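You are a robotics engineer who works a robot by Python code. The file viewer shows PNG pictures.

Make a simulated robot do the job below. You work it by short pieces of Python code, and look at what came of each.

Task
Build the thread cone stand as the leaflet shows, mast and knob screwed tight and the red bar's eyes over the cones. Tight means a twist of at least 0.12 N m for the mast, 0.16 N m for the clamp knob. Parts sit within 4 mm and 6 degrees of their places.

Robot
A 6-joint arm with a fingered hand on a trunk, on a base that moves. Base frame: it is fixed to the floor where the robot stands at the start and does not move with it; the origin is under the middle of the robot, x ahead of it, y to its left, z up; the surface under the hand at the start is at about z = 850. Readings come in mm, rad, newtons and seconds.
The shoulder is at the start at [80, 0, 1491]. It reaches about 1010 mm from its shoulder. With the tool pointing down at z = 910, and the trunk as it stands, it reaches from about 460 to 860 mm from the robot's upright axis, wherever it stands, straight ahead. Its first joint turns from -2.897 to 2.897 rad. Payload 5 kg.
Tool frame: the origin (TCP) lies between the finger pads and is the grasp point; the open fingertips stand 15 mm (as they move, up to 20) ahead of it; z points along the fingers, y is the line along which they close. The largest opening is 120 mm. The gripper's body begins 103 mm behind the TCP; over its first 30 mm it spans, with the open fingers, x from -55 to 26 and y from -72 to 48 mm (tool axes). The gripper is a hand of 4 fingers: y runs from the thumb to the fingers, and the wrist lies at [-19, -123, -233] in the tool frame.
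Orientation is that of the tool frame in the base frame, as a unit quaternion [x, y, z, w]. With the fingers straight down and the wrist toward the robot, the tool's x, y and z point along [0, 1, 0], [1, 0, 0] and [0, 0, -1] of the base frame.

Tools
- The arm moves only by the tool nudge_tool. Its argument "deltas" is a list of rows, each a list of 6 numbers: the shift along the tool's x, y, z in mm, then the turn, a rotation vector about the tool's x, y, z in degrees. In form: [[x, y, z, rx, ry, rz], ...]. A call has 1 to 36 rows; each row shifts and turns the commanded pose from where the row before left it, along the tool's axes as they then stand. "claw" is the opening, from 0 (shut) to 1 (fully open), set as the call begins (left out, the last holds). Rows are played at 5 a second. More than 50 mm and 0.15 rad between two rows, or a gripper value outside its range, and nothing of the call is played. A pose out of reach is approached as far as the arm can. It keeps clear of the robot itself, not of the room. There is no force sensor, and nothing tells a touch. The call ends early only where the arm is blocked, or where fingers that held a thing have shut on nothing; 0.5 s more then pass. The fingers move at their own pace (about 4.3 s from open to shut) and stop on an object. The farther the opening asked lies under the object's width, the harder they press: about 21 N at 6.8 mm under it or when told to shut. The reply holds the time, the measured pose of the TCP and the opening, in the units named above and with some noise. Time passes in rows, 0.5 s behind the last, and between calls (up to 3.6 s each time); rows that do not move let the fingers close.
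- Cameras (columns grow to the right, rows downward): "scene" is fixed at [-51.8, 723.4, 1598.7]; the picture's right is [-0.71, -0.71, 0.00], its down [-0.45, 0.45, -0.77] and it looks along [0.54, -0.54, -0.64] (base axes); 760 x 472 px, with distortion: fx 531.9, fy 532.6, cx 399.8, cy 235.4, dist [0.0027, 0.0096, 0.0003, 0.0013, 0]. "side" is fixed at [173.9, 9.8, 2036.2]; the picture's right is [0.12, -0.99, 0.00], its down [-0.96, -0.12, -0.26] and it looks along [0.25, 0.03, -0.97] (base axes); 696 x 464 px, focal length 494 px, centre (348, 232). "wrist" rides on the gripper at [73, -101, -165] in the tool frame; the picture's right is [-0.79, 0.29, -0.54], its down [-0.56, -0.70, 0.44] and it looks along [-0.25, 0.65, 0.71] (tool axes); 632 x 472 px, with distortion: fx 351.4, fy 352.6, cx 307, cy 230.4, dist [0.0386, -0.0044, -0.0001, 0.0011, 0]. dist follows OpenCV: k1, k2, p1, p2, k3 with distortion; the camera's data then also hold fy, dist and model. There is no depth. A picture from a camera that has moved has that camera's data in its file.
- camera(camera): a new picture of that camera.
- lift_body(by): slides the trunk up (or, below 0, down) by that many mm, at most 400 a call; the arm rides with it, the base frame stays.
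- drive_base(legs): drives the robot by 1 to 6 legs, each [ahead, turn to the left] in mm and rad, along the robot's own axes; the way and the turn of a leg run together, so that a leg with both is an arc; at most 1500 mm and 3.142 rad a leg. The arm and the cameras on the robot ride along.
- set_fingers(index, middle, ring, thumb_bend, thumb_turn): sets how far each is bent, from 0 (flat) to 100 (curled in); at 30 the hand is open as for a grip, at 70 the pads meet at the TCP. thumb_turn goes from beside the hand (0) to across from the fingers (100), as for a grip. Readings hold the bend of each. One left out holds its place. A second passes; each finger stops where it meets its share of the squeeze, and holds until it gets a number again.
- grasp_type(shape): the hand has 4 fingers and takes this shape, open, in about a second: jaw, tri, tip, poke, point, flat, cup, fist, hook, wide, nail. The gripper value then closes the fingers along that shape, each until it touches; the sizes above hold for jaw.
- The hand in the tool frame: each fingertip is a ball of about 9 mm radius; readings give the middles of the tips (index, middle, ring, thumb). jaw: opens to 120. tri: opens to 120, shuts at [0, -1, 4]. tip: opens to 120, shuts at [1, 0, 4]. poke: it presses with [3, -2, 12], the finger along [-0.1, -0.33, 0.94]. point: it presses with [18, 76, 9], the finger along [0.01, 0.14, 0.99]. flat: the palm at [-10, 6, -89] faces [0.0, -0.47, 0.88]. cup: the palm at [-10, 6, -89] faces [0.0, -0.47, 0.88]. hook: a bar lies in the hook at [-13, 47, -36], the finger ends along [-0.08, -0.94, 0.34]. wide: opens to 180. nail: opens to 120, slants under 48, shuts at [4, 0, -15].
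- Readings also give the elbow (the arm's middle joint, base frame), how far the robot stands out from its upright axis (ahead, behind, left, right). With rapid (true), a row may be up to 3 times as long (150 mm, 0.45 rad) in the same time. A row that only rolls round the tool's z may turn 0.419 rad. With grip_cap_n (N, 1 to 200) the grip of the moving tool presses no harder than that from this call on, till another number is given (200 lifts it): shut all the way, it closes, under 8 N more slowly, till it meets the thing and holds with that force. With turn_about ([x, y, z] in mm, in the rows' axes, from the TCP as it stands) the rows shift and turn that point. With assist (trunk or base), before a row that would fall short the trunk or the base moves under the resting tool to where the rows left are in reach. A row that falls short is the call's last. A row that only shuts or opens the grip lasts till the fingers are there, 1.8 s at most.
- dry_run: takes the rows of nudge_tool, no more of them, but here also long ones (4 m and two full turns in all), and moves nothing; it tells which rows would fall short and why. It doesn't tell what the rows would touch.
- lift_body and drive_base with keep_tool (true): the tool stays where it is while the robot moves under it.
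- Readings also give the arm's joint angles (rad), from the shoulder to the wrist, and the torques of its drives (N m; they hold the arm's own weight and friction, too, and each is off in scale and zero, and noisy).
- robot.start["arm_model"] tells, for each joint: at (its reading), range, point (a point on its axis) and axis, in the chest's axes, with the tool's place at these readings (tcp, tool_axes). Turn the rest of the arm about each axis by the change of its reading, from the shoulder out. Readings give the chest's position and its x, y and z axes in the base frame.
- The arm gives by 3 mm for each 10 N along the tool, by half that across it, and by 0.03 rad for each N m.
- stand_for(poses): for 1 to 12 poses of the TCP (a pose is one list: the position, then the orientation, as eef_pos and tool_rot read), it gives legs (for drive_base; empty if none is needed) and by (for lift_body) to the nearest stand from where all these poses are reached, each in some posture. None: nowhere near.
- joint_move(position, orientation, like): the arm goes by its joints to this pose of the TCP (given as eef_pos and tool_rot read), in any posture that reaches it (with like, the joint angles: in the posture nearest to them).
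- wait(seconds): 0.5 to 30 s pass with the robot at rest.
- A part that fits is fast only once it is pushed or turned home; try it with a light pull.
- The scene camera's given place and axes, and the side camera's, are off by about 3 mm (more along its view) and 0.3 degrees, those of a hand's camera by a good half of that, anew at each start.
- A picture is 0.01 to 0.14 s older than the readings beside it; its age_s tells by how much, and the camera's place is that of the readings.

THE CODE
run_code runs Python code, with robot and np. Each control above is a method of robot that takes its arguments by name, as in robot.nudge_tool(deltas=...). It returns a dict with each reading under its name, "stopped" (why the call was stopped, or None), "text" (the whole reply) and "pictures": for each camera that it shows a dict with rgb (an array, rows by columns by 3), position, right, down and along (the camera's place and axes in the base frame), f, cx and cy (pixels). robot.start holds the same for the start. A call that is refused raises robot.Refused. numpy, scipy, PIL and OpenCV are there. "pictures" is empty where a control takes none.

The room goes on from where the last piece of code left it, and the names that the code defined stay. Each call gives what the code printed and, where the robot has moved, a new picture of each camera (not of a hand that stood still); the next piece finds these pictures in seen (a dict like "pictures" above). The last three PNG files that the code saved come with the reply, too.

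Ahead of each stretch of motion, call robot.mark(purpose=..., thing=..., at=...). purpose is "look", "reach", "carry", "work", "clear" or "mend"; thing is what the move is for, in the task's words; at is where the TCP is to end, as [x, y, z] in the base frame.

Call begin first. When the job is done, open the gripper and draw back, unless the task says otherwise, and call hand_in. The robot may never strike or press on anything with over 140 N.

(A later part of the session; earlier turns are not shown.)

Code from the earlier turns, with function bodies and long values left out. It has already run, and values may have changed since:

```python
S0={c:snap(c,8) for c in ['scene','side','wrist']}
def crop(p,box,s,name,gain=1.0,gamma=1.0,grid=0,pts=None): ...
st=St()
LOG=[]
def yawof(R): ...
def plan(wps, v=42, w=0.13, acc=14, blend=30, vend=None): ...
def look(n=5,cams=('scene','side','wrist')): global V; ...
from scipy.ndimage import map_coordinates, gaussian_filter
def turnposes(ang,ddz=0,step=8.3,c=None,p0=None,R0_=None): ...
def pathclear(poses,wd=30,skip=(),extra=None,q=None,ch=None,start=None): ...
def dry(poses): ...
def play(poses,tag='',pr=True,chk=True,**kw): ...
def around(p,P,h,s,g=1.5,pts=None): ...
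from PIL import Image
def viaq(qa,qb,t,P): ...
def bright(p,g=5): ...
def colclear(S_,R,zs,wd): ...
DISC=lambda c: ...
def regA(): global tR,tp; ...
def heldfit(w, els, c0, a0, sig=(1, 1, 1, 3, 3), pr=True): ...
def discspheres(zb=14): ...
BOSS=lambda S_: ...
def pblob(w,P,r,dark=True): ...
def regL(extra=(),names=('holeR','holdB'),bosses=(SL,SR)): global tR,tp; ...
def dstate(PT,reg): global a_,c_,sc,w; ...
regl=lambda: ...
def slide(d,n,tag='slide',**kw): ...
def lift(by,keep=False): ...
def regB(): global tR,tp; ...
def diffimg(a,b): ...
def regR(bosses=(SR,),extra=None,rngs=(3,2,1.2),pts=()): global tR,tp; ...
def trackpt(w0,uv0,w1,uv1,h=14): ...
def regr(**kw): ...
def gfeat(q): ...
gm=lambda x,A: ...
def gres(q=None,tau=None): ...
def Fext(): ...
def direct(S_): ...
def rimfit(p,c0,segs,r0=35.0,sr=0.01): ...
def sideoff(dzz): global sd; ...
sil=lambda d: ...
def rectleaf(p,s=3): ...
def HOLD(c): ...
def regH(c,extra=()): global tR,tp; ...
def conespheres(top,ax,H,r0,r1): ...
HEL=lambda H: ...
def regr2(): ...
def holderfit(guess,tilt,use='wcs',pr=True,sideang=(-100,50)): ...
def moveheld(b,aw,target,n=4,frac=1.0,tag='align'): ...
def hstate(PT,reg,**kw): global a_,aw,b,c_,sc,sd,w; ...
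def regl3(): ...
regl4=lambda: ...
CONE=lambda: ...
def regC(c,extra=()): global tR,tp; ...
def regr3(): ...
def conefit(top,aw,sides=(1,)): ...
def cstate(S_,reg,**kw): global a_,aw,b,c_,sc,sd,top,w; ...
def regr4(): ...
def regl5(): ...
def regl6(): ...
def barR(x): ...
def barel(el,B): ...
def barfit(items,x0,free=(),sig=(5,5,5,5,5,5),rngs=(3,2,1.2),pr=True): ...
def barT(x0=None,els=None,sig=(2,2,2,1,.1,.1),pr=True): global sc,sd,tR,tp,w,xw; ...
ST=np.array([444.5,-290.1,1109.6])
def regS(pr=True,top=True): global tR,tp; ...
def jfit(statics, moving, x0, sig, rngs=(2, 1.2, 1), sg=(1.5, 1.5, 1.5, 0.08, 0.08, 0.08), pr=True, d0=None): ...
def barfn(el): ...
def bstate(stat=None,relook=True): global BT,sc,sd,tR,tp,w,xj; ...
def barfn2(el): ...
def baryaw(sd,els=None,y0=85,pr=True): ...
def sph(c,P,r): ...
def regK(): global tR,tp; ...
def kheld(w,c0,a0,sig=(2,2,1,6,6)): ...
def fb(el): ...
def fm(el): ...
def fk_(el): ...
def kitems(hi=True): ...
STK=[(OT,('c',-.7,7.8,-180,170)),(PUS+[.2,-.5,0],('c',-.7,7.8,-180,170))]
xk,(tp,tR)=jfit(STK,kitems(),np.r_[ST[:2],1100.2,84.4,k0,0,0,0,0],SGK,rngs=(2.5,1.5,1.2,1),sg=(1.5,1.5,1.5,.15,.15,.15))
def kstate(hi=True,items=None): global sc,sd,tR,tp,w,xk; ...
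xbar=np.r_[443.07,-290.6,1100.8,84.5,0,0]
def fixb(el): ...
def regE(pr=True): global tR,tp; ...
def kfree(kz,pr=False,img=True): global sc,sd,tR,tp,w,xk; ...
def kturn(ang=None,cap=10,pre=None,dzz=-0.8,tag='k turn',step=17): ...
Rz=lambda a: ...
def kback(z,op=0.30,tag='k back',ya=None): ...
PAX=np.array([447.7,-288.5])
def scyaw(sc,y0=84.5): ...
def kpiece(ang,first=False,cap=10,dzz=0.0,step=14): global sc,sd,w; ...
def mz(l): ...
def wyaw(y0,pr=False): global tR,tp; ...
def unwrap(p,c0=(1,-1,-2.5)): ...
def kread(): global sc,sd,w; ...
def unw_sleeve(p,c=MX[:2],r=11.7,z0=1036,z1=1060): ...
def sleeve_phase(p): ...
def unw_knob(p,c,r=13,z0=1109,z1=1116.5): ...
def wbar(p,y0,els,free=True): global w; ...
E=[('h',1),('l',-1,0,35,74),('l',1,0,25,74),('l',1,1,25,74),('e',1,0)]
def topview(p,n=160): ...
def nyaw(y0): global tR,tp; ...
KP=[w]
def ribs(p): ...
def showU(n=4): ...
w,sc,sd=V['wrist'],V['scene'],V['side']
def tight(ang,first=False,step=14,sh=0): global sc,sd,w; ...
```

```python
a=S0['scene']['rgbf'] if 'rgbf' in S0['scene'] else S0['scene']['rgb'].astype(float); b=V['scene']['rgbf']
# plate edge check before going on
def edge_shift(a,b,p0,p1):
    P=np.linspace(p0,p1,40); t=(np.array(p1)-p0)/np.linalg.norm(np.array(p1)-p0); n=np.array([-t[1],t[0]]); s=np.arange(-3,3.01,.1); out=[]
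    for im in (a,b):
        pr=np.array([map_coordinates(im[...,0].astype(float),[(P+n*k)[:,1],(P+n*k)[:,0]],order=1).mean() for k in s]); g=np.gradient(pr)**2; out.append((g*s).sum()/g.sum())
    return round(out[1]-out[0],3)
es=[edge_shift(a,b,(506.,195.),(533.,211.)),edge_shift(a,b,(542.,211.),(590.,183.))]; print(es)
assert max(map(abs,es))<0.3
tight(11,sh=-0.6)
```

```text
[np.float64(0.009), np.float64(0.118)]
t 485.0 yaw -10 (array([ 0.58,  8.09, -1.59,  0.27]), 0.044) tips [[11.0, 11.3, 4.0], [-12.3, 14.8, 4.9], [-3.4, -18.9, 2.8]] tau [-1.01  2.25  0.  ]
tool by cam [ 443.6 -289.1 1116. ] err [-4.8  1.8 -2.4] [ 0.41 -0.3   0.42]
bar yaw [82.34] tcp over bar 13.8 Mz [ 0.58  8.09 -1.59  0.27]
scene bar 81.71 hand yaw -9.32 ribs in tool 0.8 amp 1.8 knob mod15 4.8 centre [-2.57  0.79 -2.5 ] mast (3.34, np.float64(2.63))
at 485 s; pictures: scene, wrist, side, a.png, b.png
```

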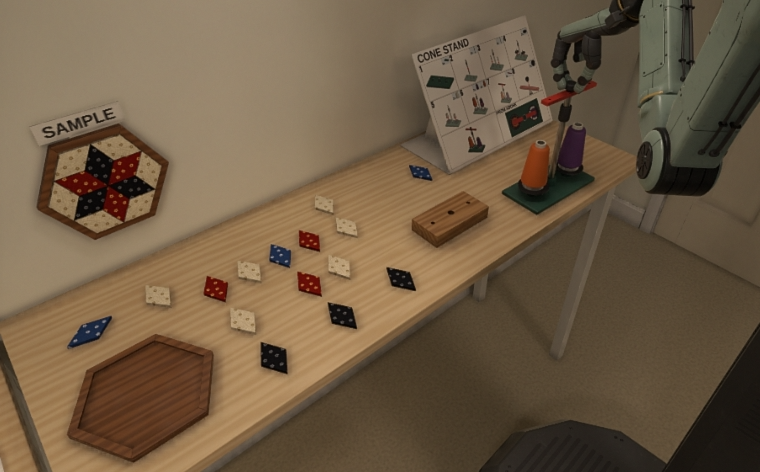

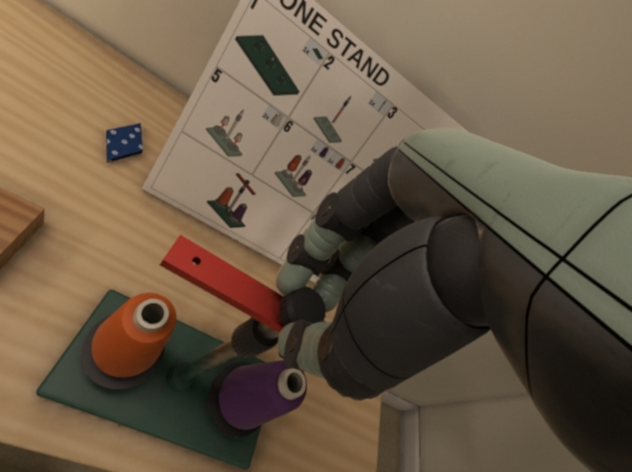

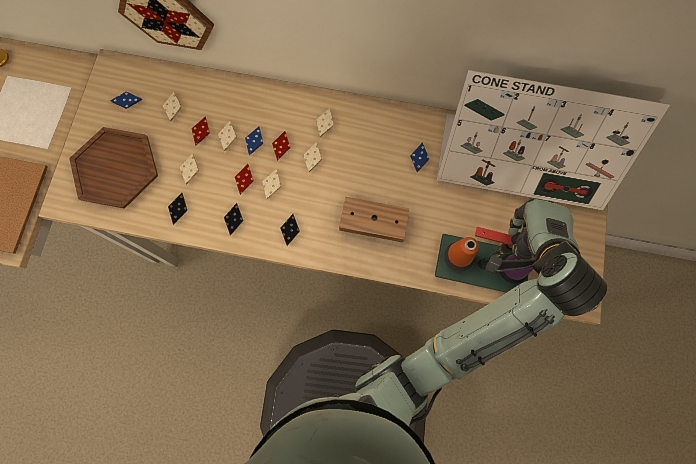

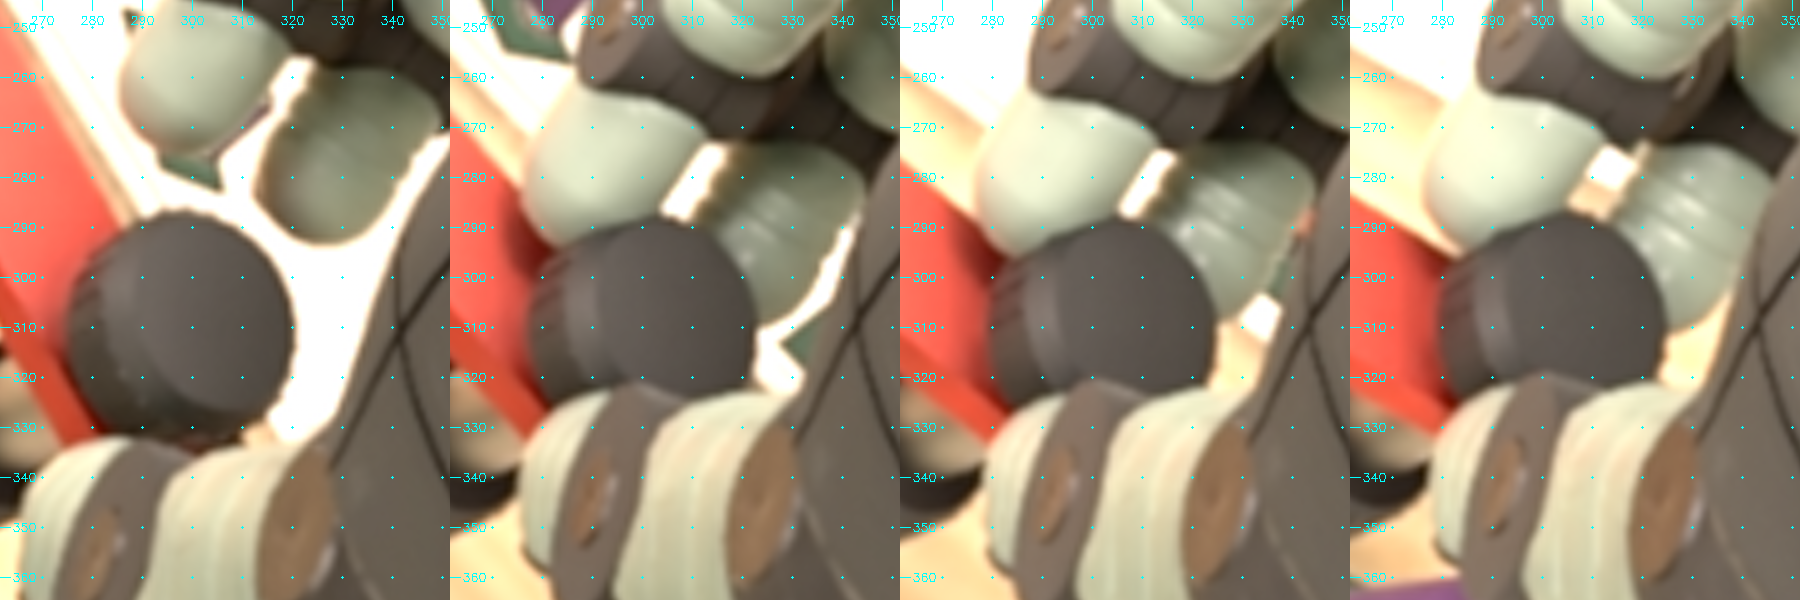

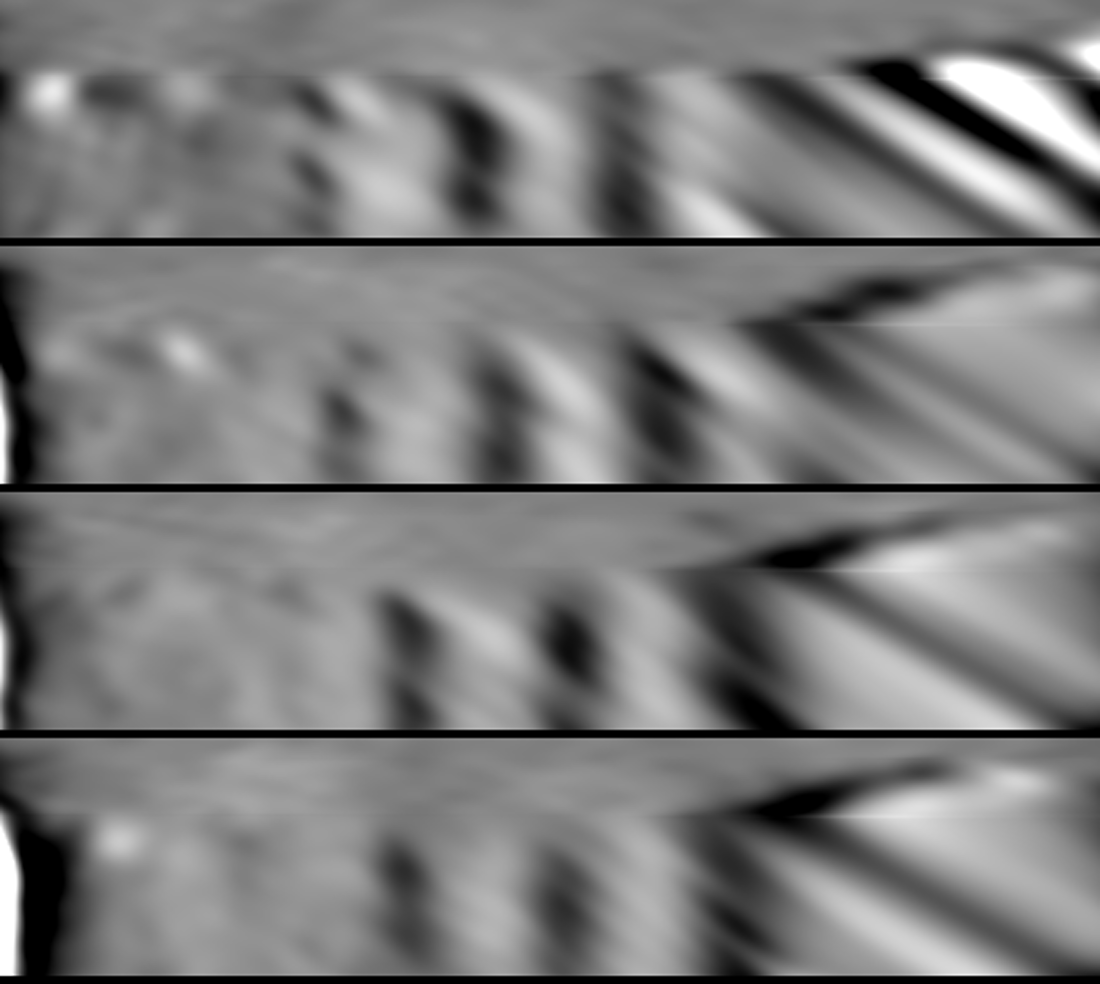

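```python
P1=np.r_[PAX,1118.9]; R1=st.R.copy()
sp=st.p.copy(); st.p=P1.copy()
try:
    ps=plan([((PAX[0],PAX[1],1165),-10,20),((470,-90,1165),5)])
    c=pathclear(ps,50,('bar','mast'))
finally: st.p=sp
print(c,len(ps)); print([p.round(0).tolist() for p,R in ps])
t=dry([(P1,R1)]+ps); print(t)
assert t.startswith('every row is in reach') and all(d>=15 for k,d in c.items() if k not in ('ikerr','jm'))
robot.mark(purpose='clear',thing='clamp knob / finished cone stand',at=[470,-90,1165])
head=[(sp+(P1-sp)*f,R1) for f in (.4,.8,1,1,1,1)]
play(head+ps,'let go and draw back',claw=0.45)
print(st.r['fingertips'])
look(40); w,sc,sd=V['wrist'],V['scene'],V['side']
Image.fromarray(np.hstack([around(sc,ST+[0,0,-120],80,5,1.5),around(sd,ST+[0,0,-100],80,5,1.2)])).save('a.png')
```

```text
{'ikerr': 0.0, 'jm': 0.11} 9
[[448.0, -288.0, 1128.0], [448.0, -288.0, 1149.0], [450.0, -264.0, 1165.0], [455.0, -227.0, 1165.0], [459.0, -190.0, 1165.0], [463.0, -153.0, 1165.0], [467.0, -120.0, 1165.0], [469.0, -99.0, 1165.0], [470.0, -90.0, 1165.0]]
every row is in reach
fingertips at the last pose, as now bent (base frame): [[480.0, -78.0, 1160.0], [485.0, -102.0, 1160.0], [467.0, -124.0, 1242.0], [451.0, -95.0, 1161.0]]
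let go and draw back t 488.3 stop: None | cmd [ 470.  -90. 1165.] yaw 5.0 err [-1.5 -2.6  0.8] rot [-0.24 -0.09 -0.79] w 53.2 ch 1557.0
    tips [[10.7, 36.3, 5.1], [-11.2, 35.9, 4.8], [-32.5, -8.7, -65.4], [-0.4, -38.5, 2.4]] bend [52.0, 52.0, 95.0, 52.0, 100.0] tau [0.68, 8.28, -0.06, 7.94, 0.7, 0.98, 0.12]
[[10.7, 36.3, 5.1], [-11.2, 35.9, 4.8], [-32.5, -8.7, -65.4], [-0.4, -38.5, 2.4]]
tool by cam [ 466.   -92.2 1165.1] err [-4.  -2.2  0.1] [-0.12 -0.1  -0.69]
at 488 s; pictures: scene, wrist, side, a.png
```

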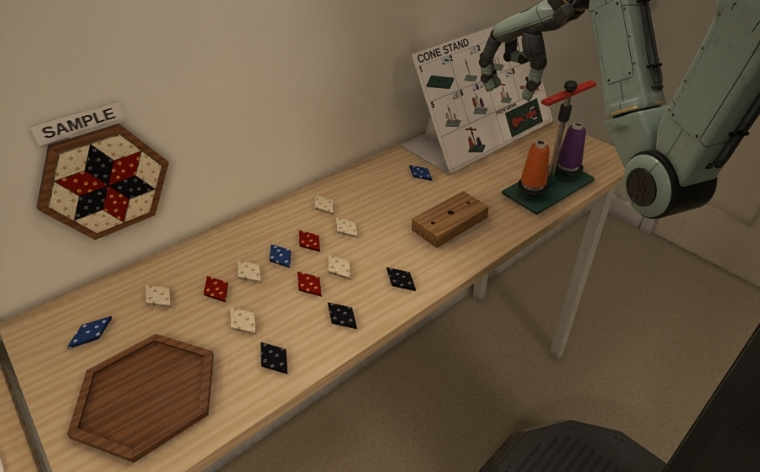

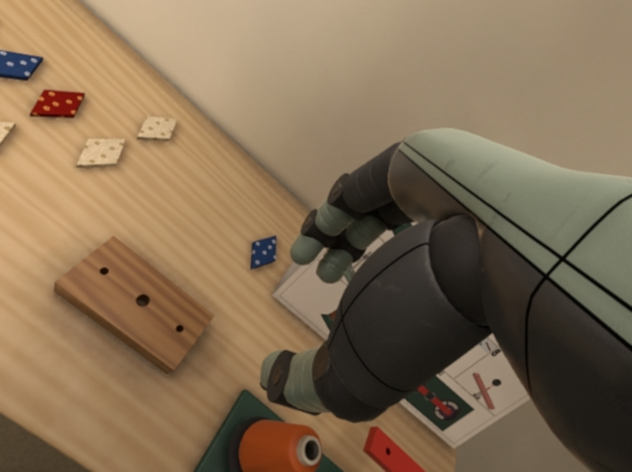

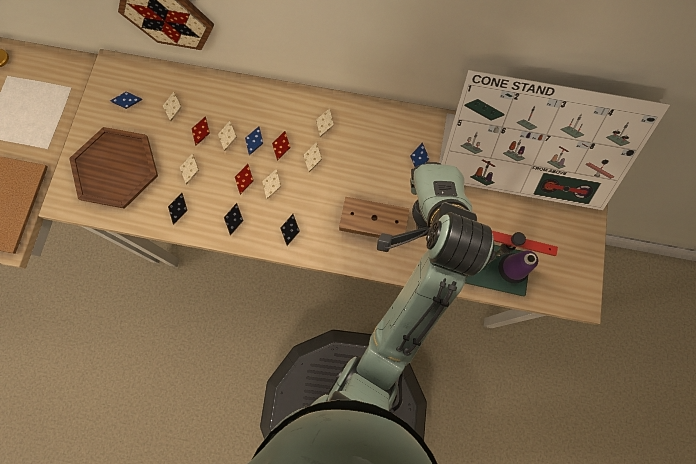

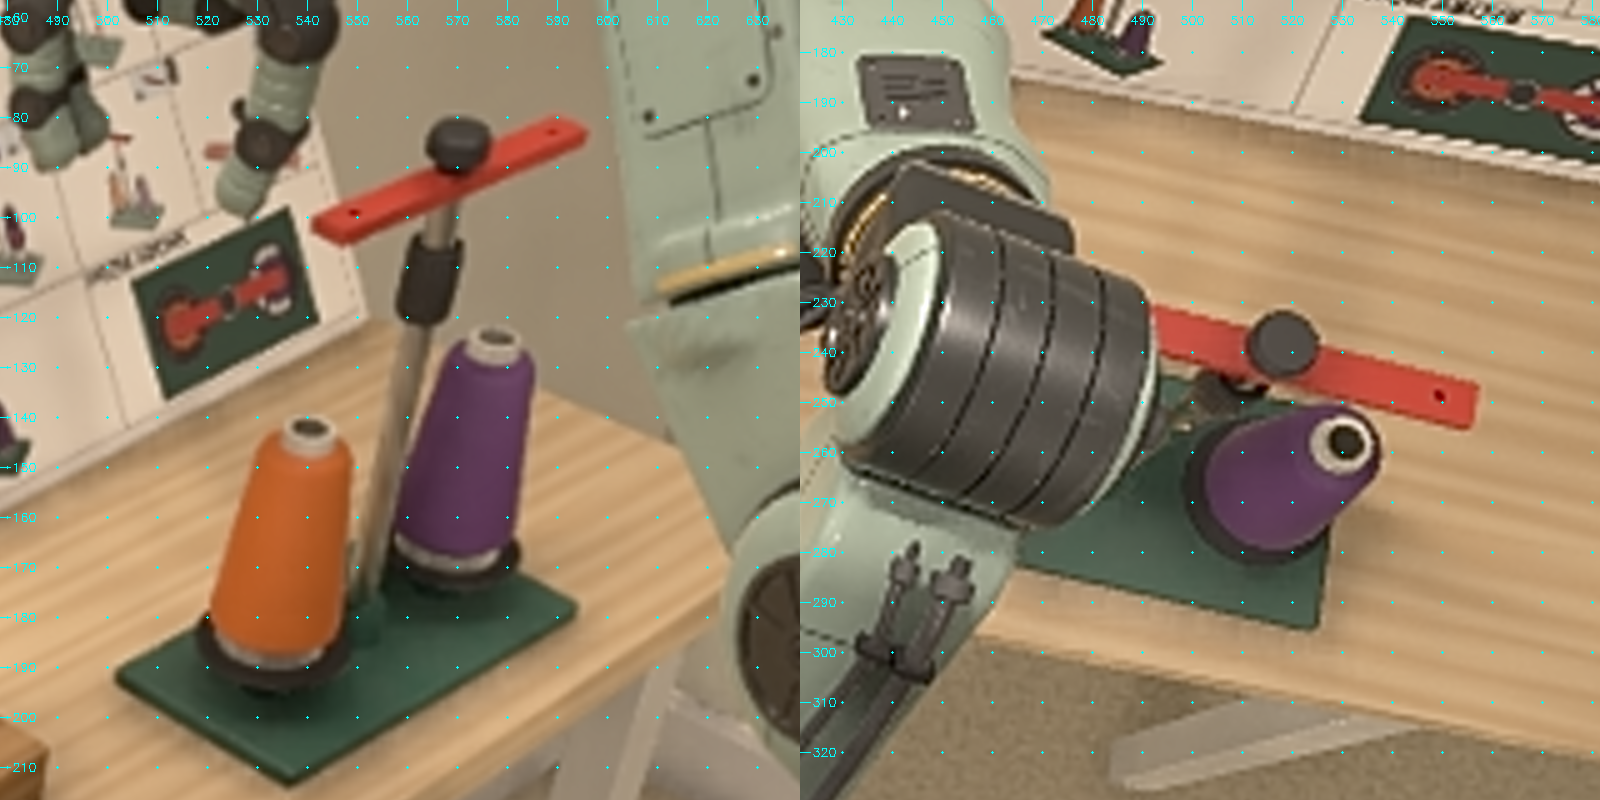

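```python
its=[(sd,e) for e in [('l',-1,0,-74,-25),('l',-1,0,20,42),('l',1,1,-74,-50),('l',1,1,32,42),('e',-1,0),('h',-1)]]+[(sc,e) for e in [('l',-1,0,25,74),('l',-1,0,-74,-42),('l',1,1,25,74),('l',1,1,-74,-15),('e',1,1),('e',-1,0),('h',1),('h',-1)]]
x=barfit(its,np.r_[443.3,-290.5,1100.8,82.4,0,0],sig=(2,2,2,10,.3,1),rngs=(4,2,1.5))
u=np.array([np.cos(np.radians(x[3])),np.sin(np.radians(x[3]))]); eL,eR=x[:2]+65*u,x[:2]-65*u
print('eyes',eL.round(1),eR.round(1))
# cone tops: centre of the dark opening
def darkc(p,P,h=3.2):
    uv=p['cam'].proj(np.array(P,float)); g=p['rgbf'].mean(2)
    t=np.radians(np.arange(0,360,10)); c=np.array(P,float)
    for it in range(4):
        rs=np.arange(4,11.01,.2); pts=[]
        for a in t:
            Q=c+np.outer(rs,[np.cos(a),np.sin(a),0]); q=p['cam'].proj(Q); pr=map_coordinates(g,[q[:,1],q[:,0]],order=3); d=np.clip(np.gradient(pr),0,None)**2; pts.append((d*rs).sum()/(d.sum()+1e-9))
        pts=np.array(pts); c[:2]+=2*np.array([(pts*np.cos(t)).mean(),(pts*np.sin(t)).mean()])
    return c.round(1)
print('orange',darkc(sc,STK[0][0]),'purple',darkc(sc,STK[1][0]),darkc(sd,STK[1][0]))
print('eye-cone top',np.linalg.norm(eL-STK[0][0][:2]).round(1),np.linalg.norm(eR-STK[1][0][:2]).round(1),'eye-socket',np.linalg.norm(eL-[450.7,-225.4]).round(1),np.linalg.norm(eR-[437.9,-354.7]).round(1))
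# plate's long edge direction from the side camera
def line_dir(p,P0,P1):
    P=np.linspace(P0,P1,40); d=(np.array(P1)-P0)/np.linalg.norm(np.array(P1)-P0); n=np.array([d[1],-d[0],0]); s=np.arange(-9,9.01,.2); o=[]
    for q in P:
        uv=p['cam'].proj(q+np.outer(s,n)); pr=map_coordinates(p['rgbf'][...,0],[uv[:,1],uv[:,0]],order=1); g=np.gradient(pr)**2; o.append(q+n*(g*s).sum()/g.sum())
    o=np.array(o); return np.degrees(np.arctan2(1,np.polyfit(o[:,1],o[:,0],1)[0]))
up=np.array([np.cos(np.radians(84.3)),np.sin(np.radians(84.3)),0]); npn=np.array([up[1],-up[0],0]); C=np.array([444.3,-290,850])
print('plate edge side',line_dir(sd,C-npn*55-up*90,C-npn*55+up*45),'scene',line_dir(sc,C-npn*55-up*90,C-npn*55+up*90))
ims=[]
for k in ('side','scene'):
    a=S0[k]['rgbf'] if 'rgbf' in S0[k] else S0[k]['rgb'].astype(float); b=V[k]['rgbf']
    ims.append(np.hstack([a,np.clip(128+1.5*(b-a),0,255)])[:, :1392] if k=='side' else np.hstack([a[:,:696],np.clip(128+1.5*(b-a),0,255)[:,:696]]))
Image.fromarray(np.clip(np.vstack(ims),0,255).astype(np.uint8)).save('b.png')
```

```text
bar [443.13, -290.33, 1100.92, 82.45, 0.01, 0.39] sd [0.21, 0.28, 0.24, 0.18, 0.15, 0.87] rms [0.06, 0.12, 0.09, 0.33, 0.14, 0.11, 0.09, 0.06, 0.1, 0.07, 0.12, 0.25, 0.56, 0.18]
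eyes [ 451.7 -225.9] [ 434.6 -354.8]
orange [ 451.8 -224.1 1000. ] purple [ 437.  -354.1  999.8] [ 437.4 -355.3  999.8]
eye-cone top 0.2 2.9 eye-socket 1.1 3.3
plate edge side 83.66987203729902 scene 83.93615528493736
at 488 s; pictures: b.png
```

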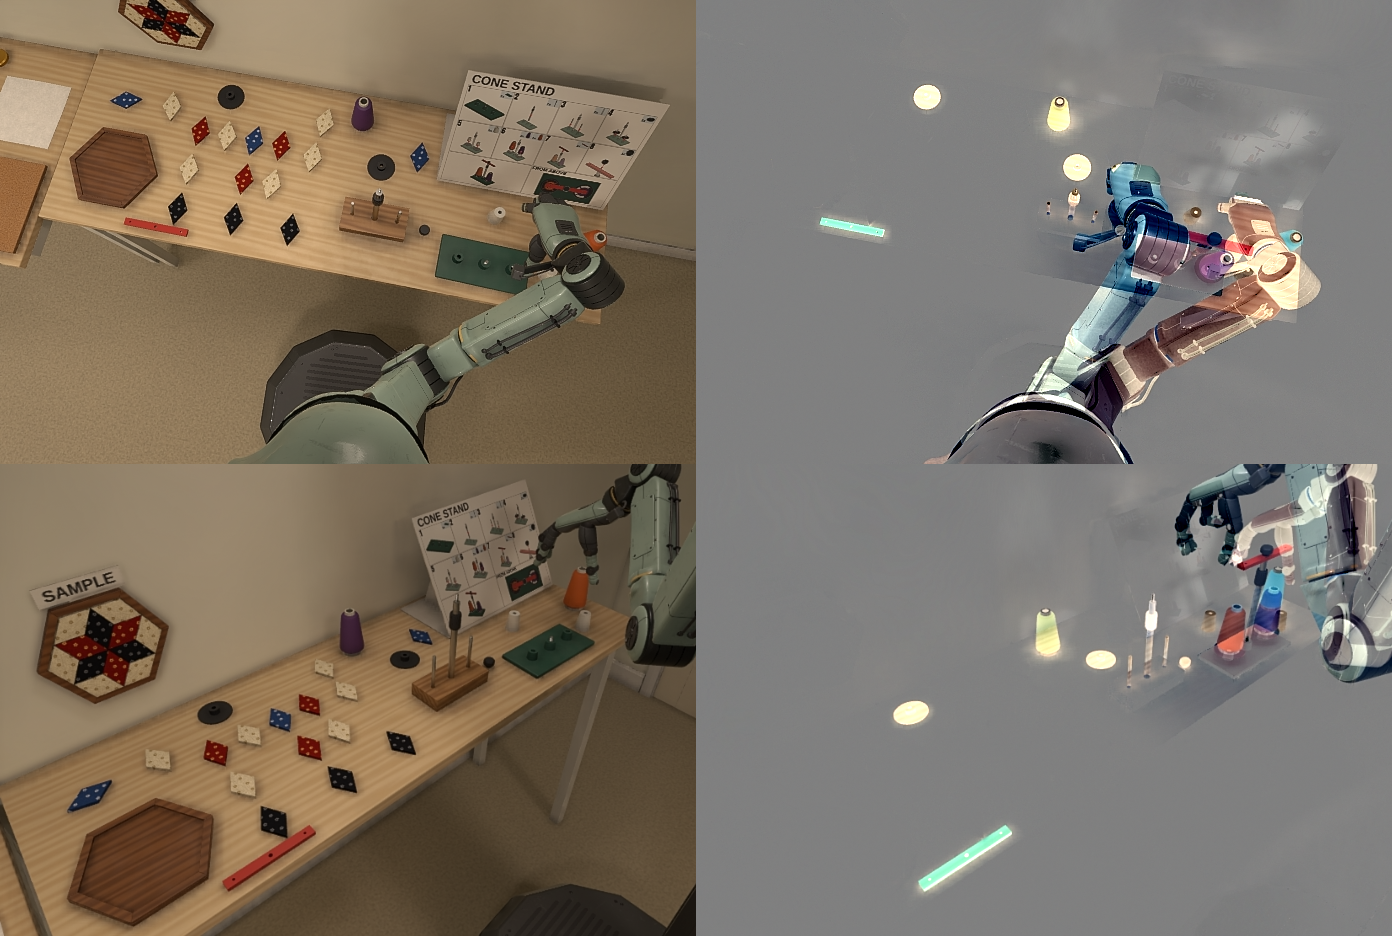

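Request:
hand_in()

```text
Handed in.
```

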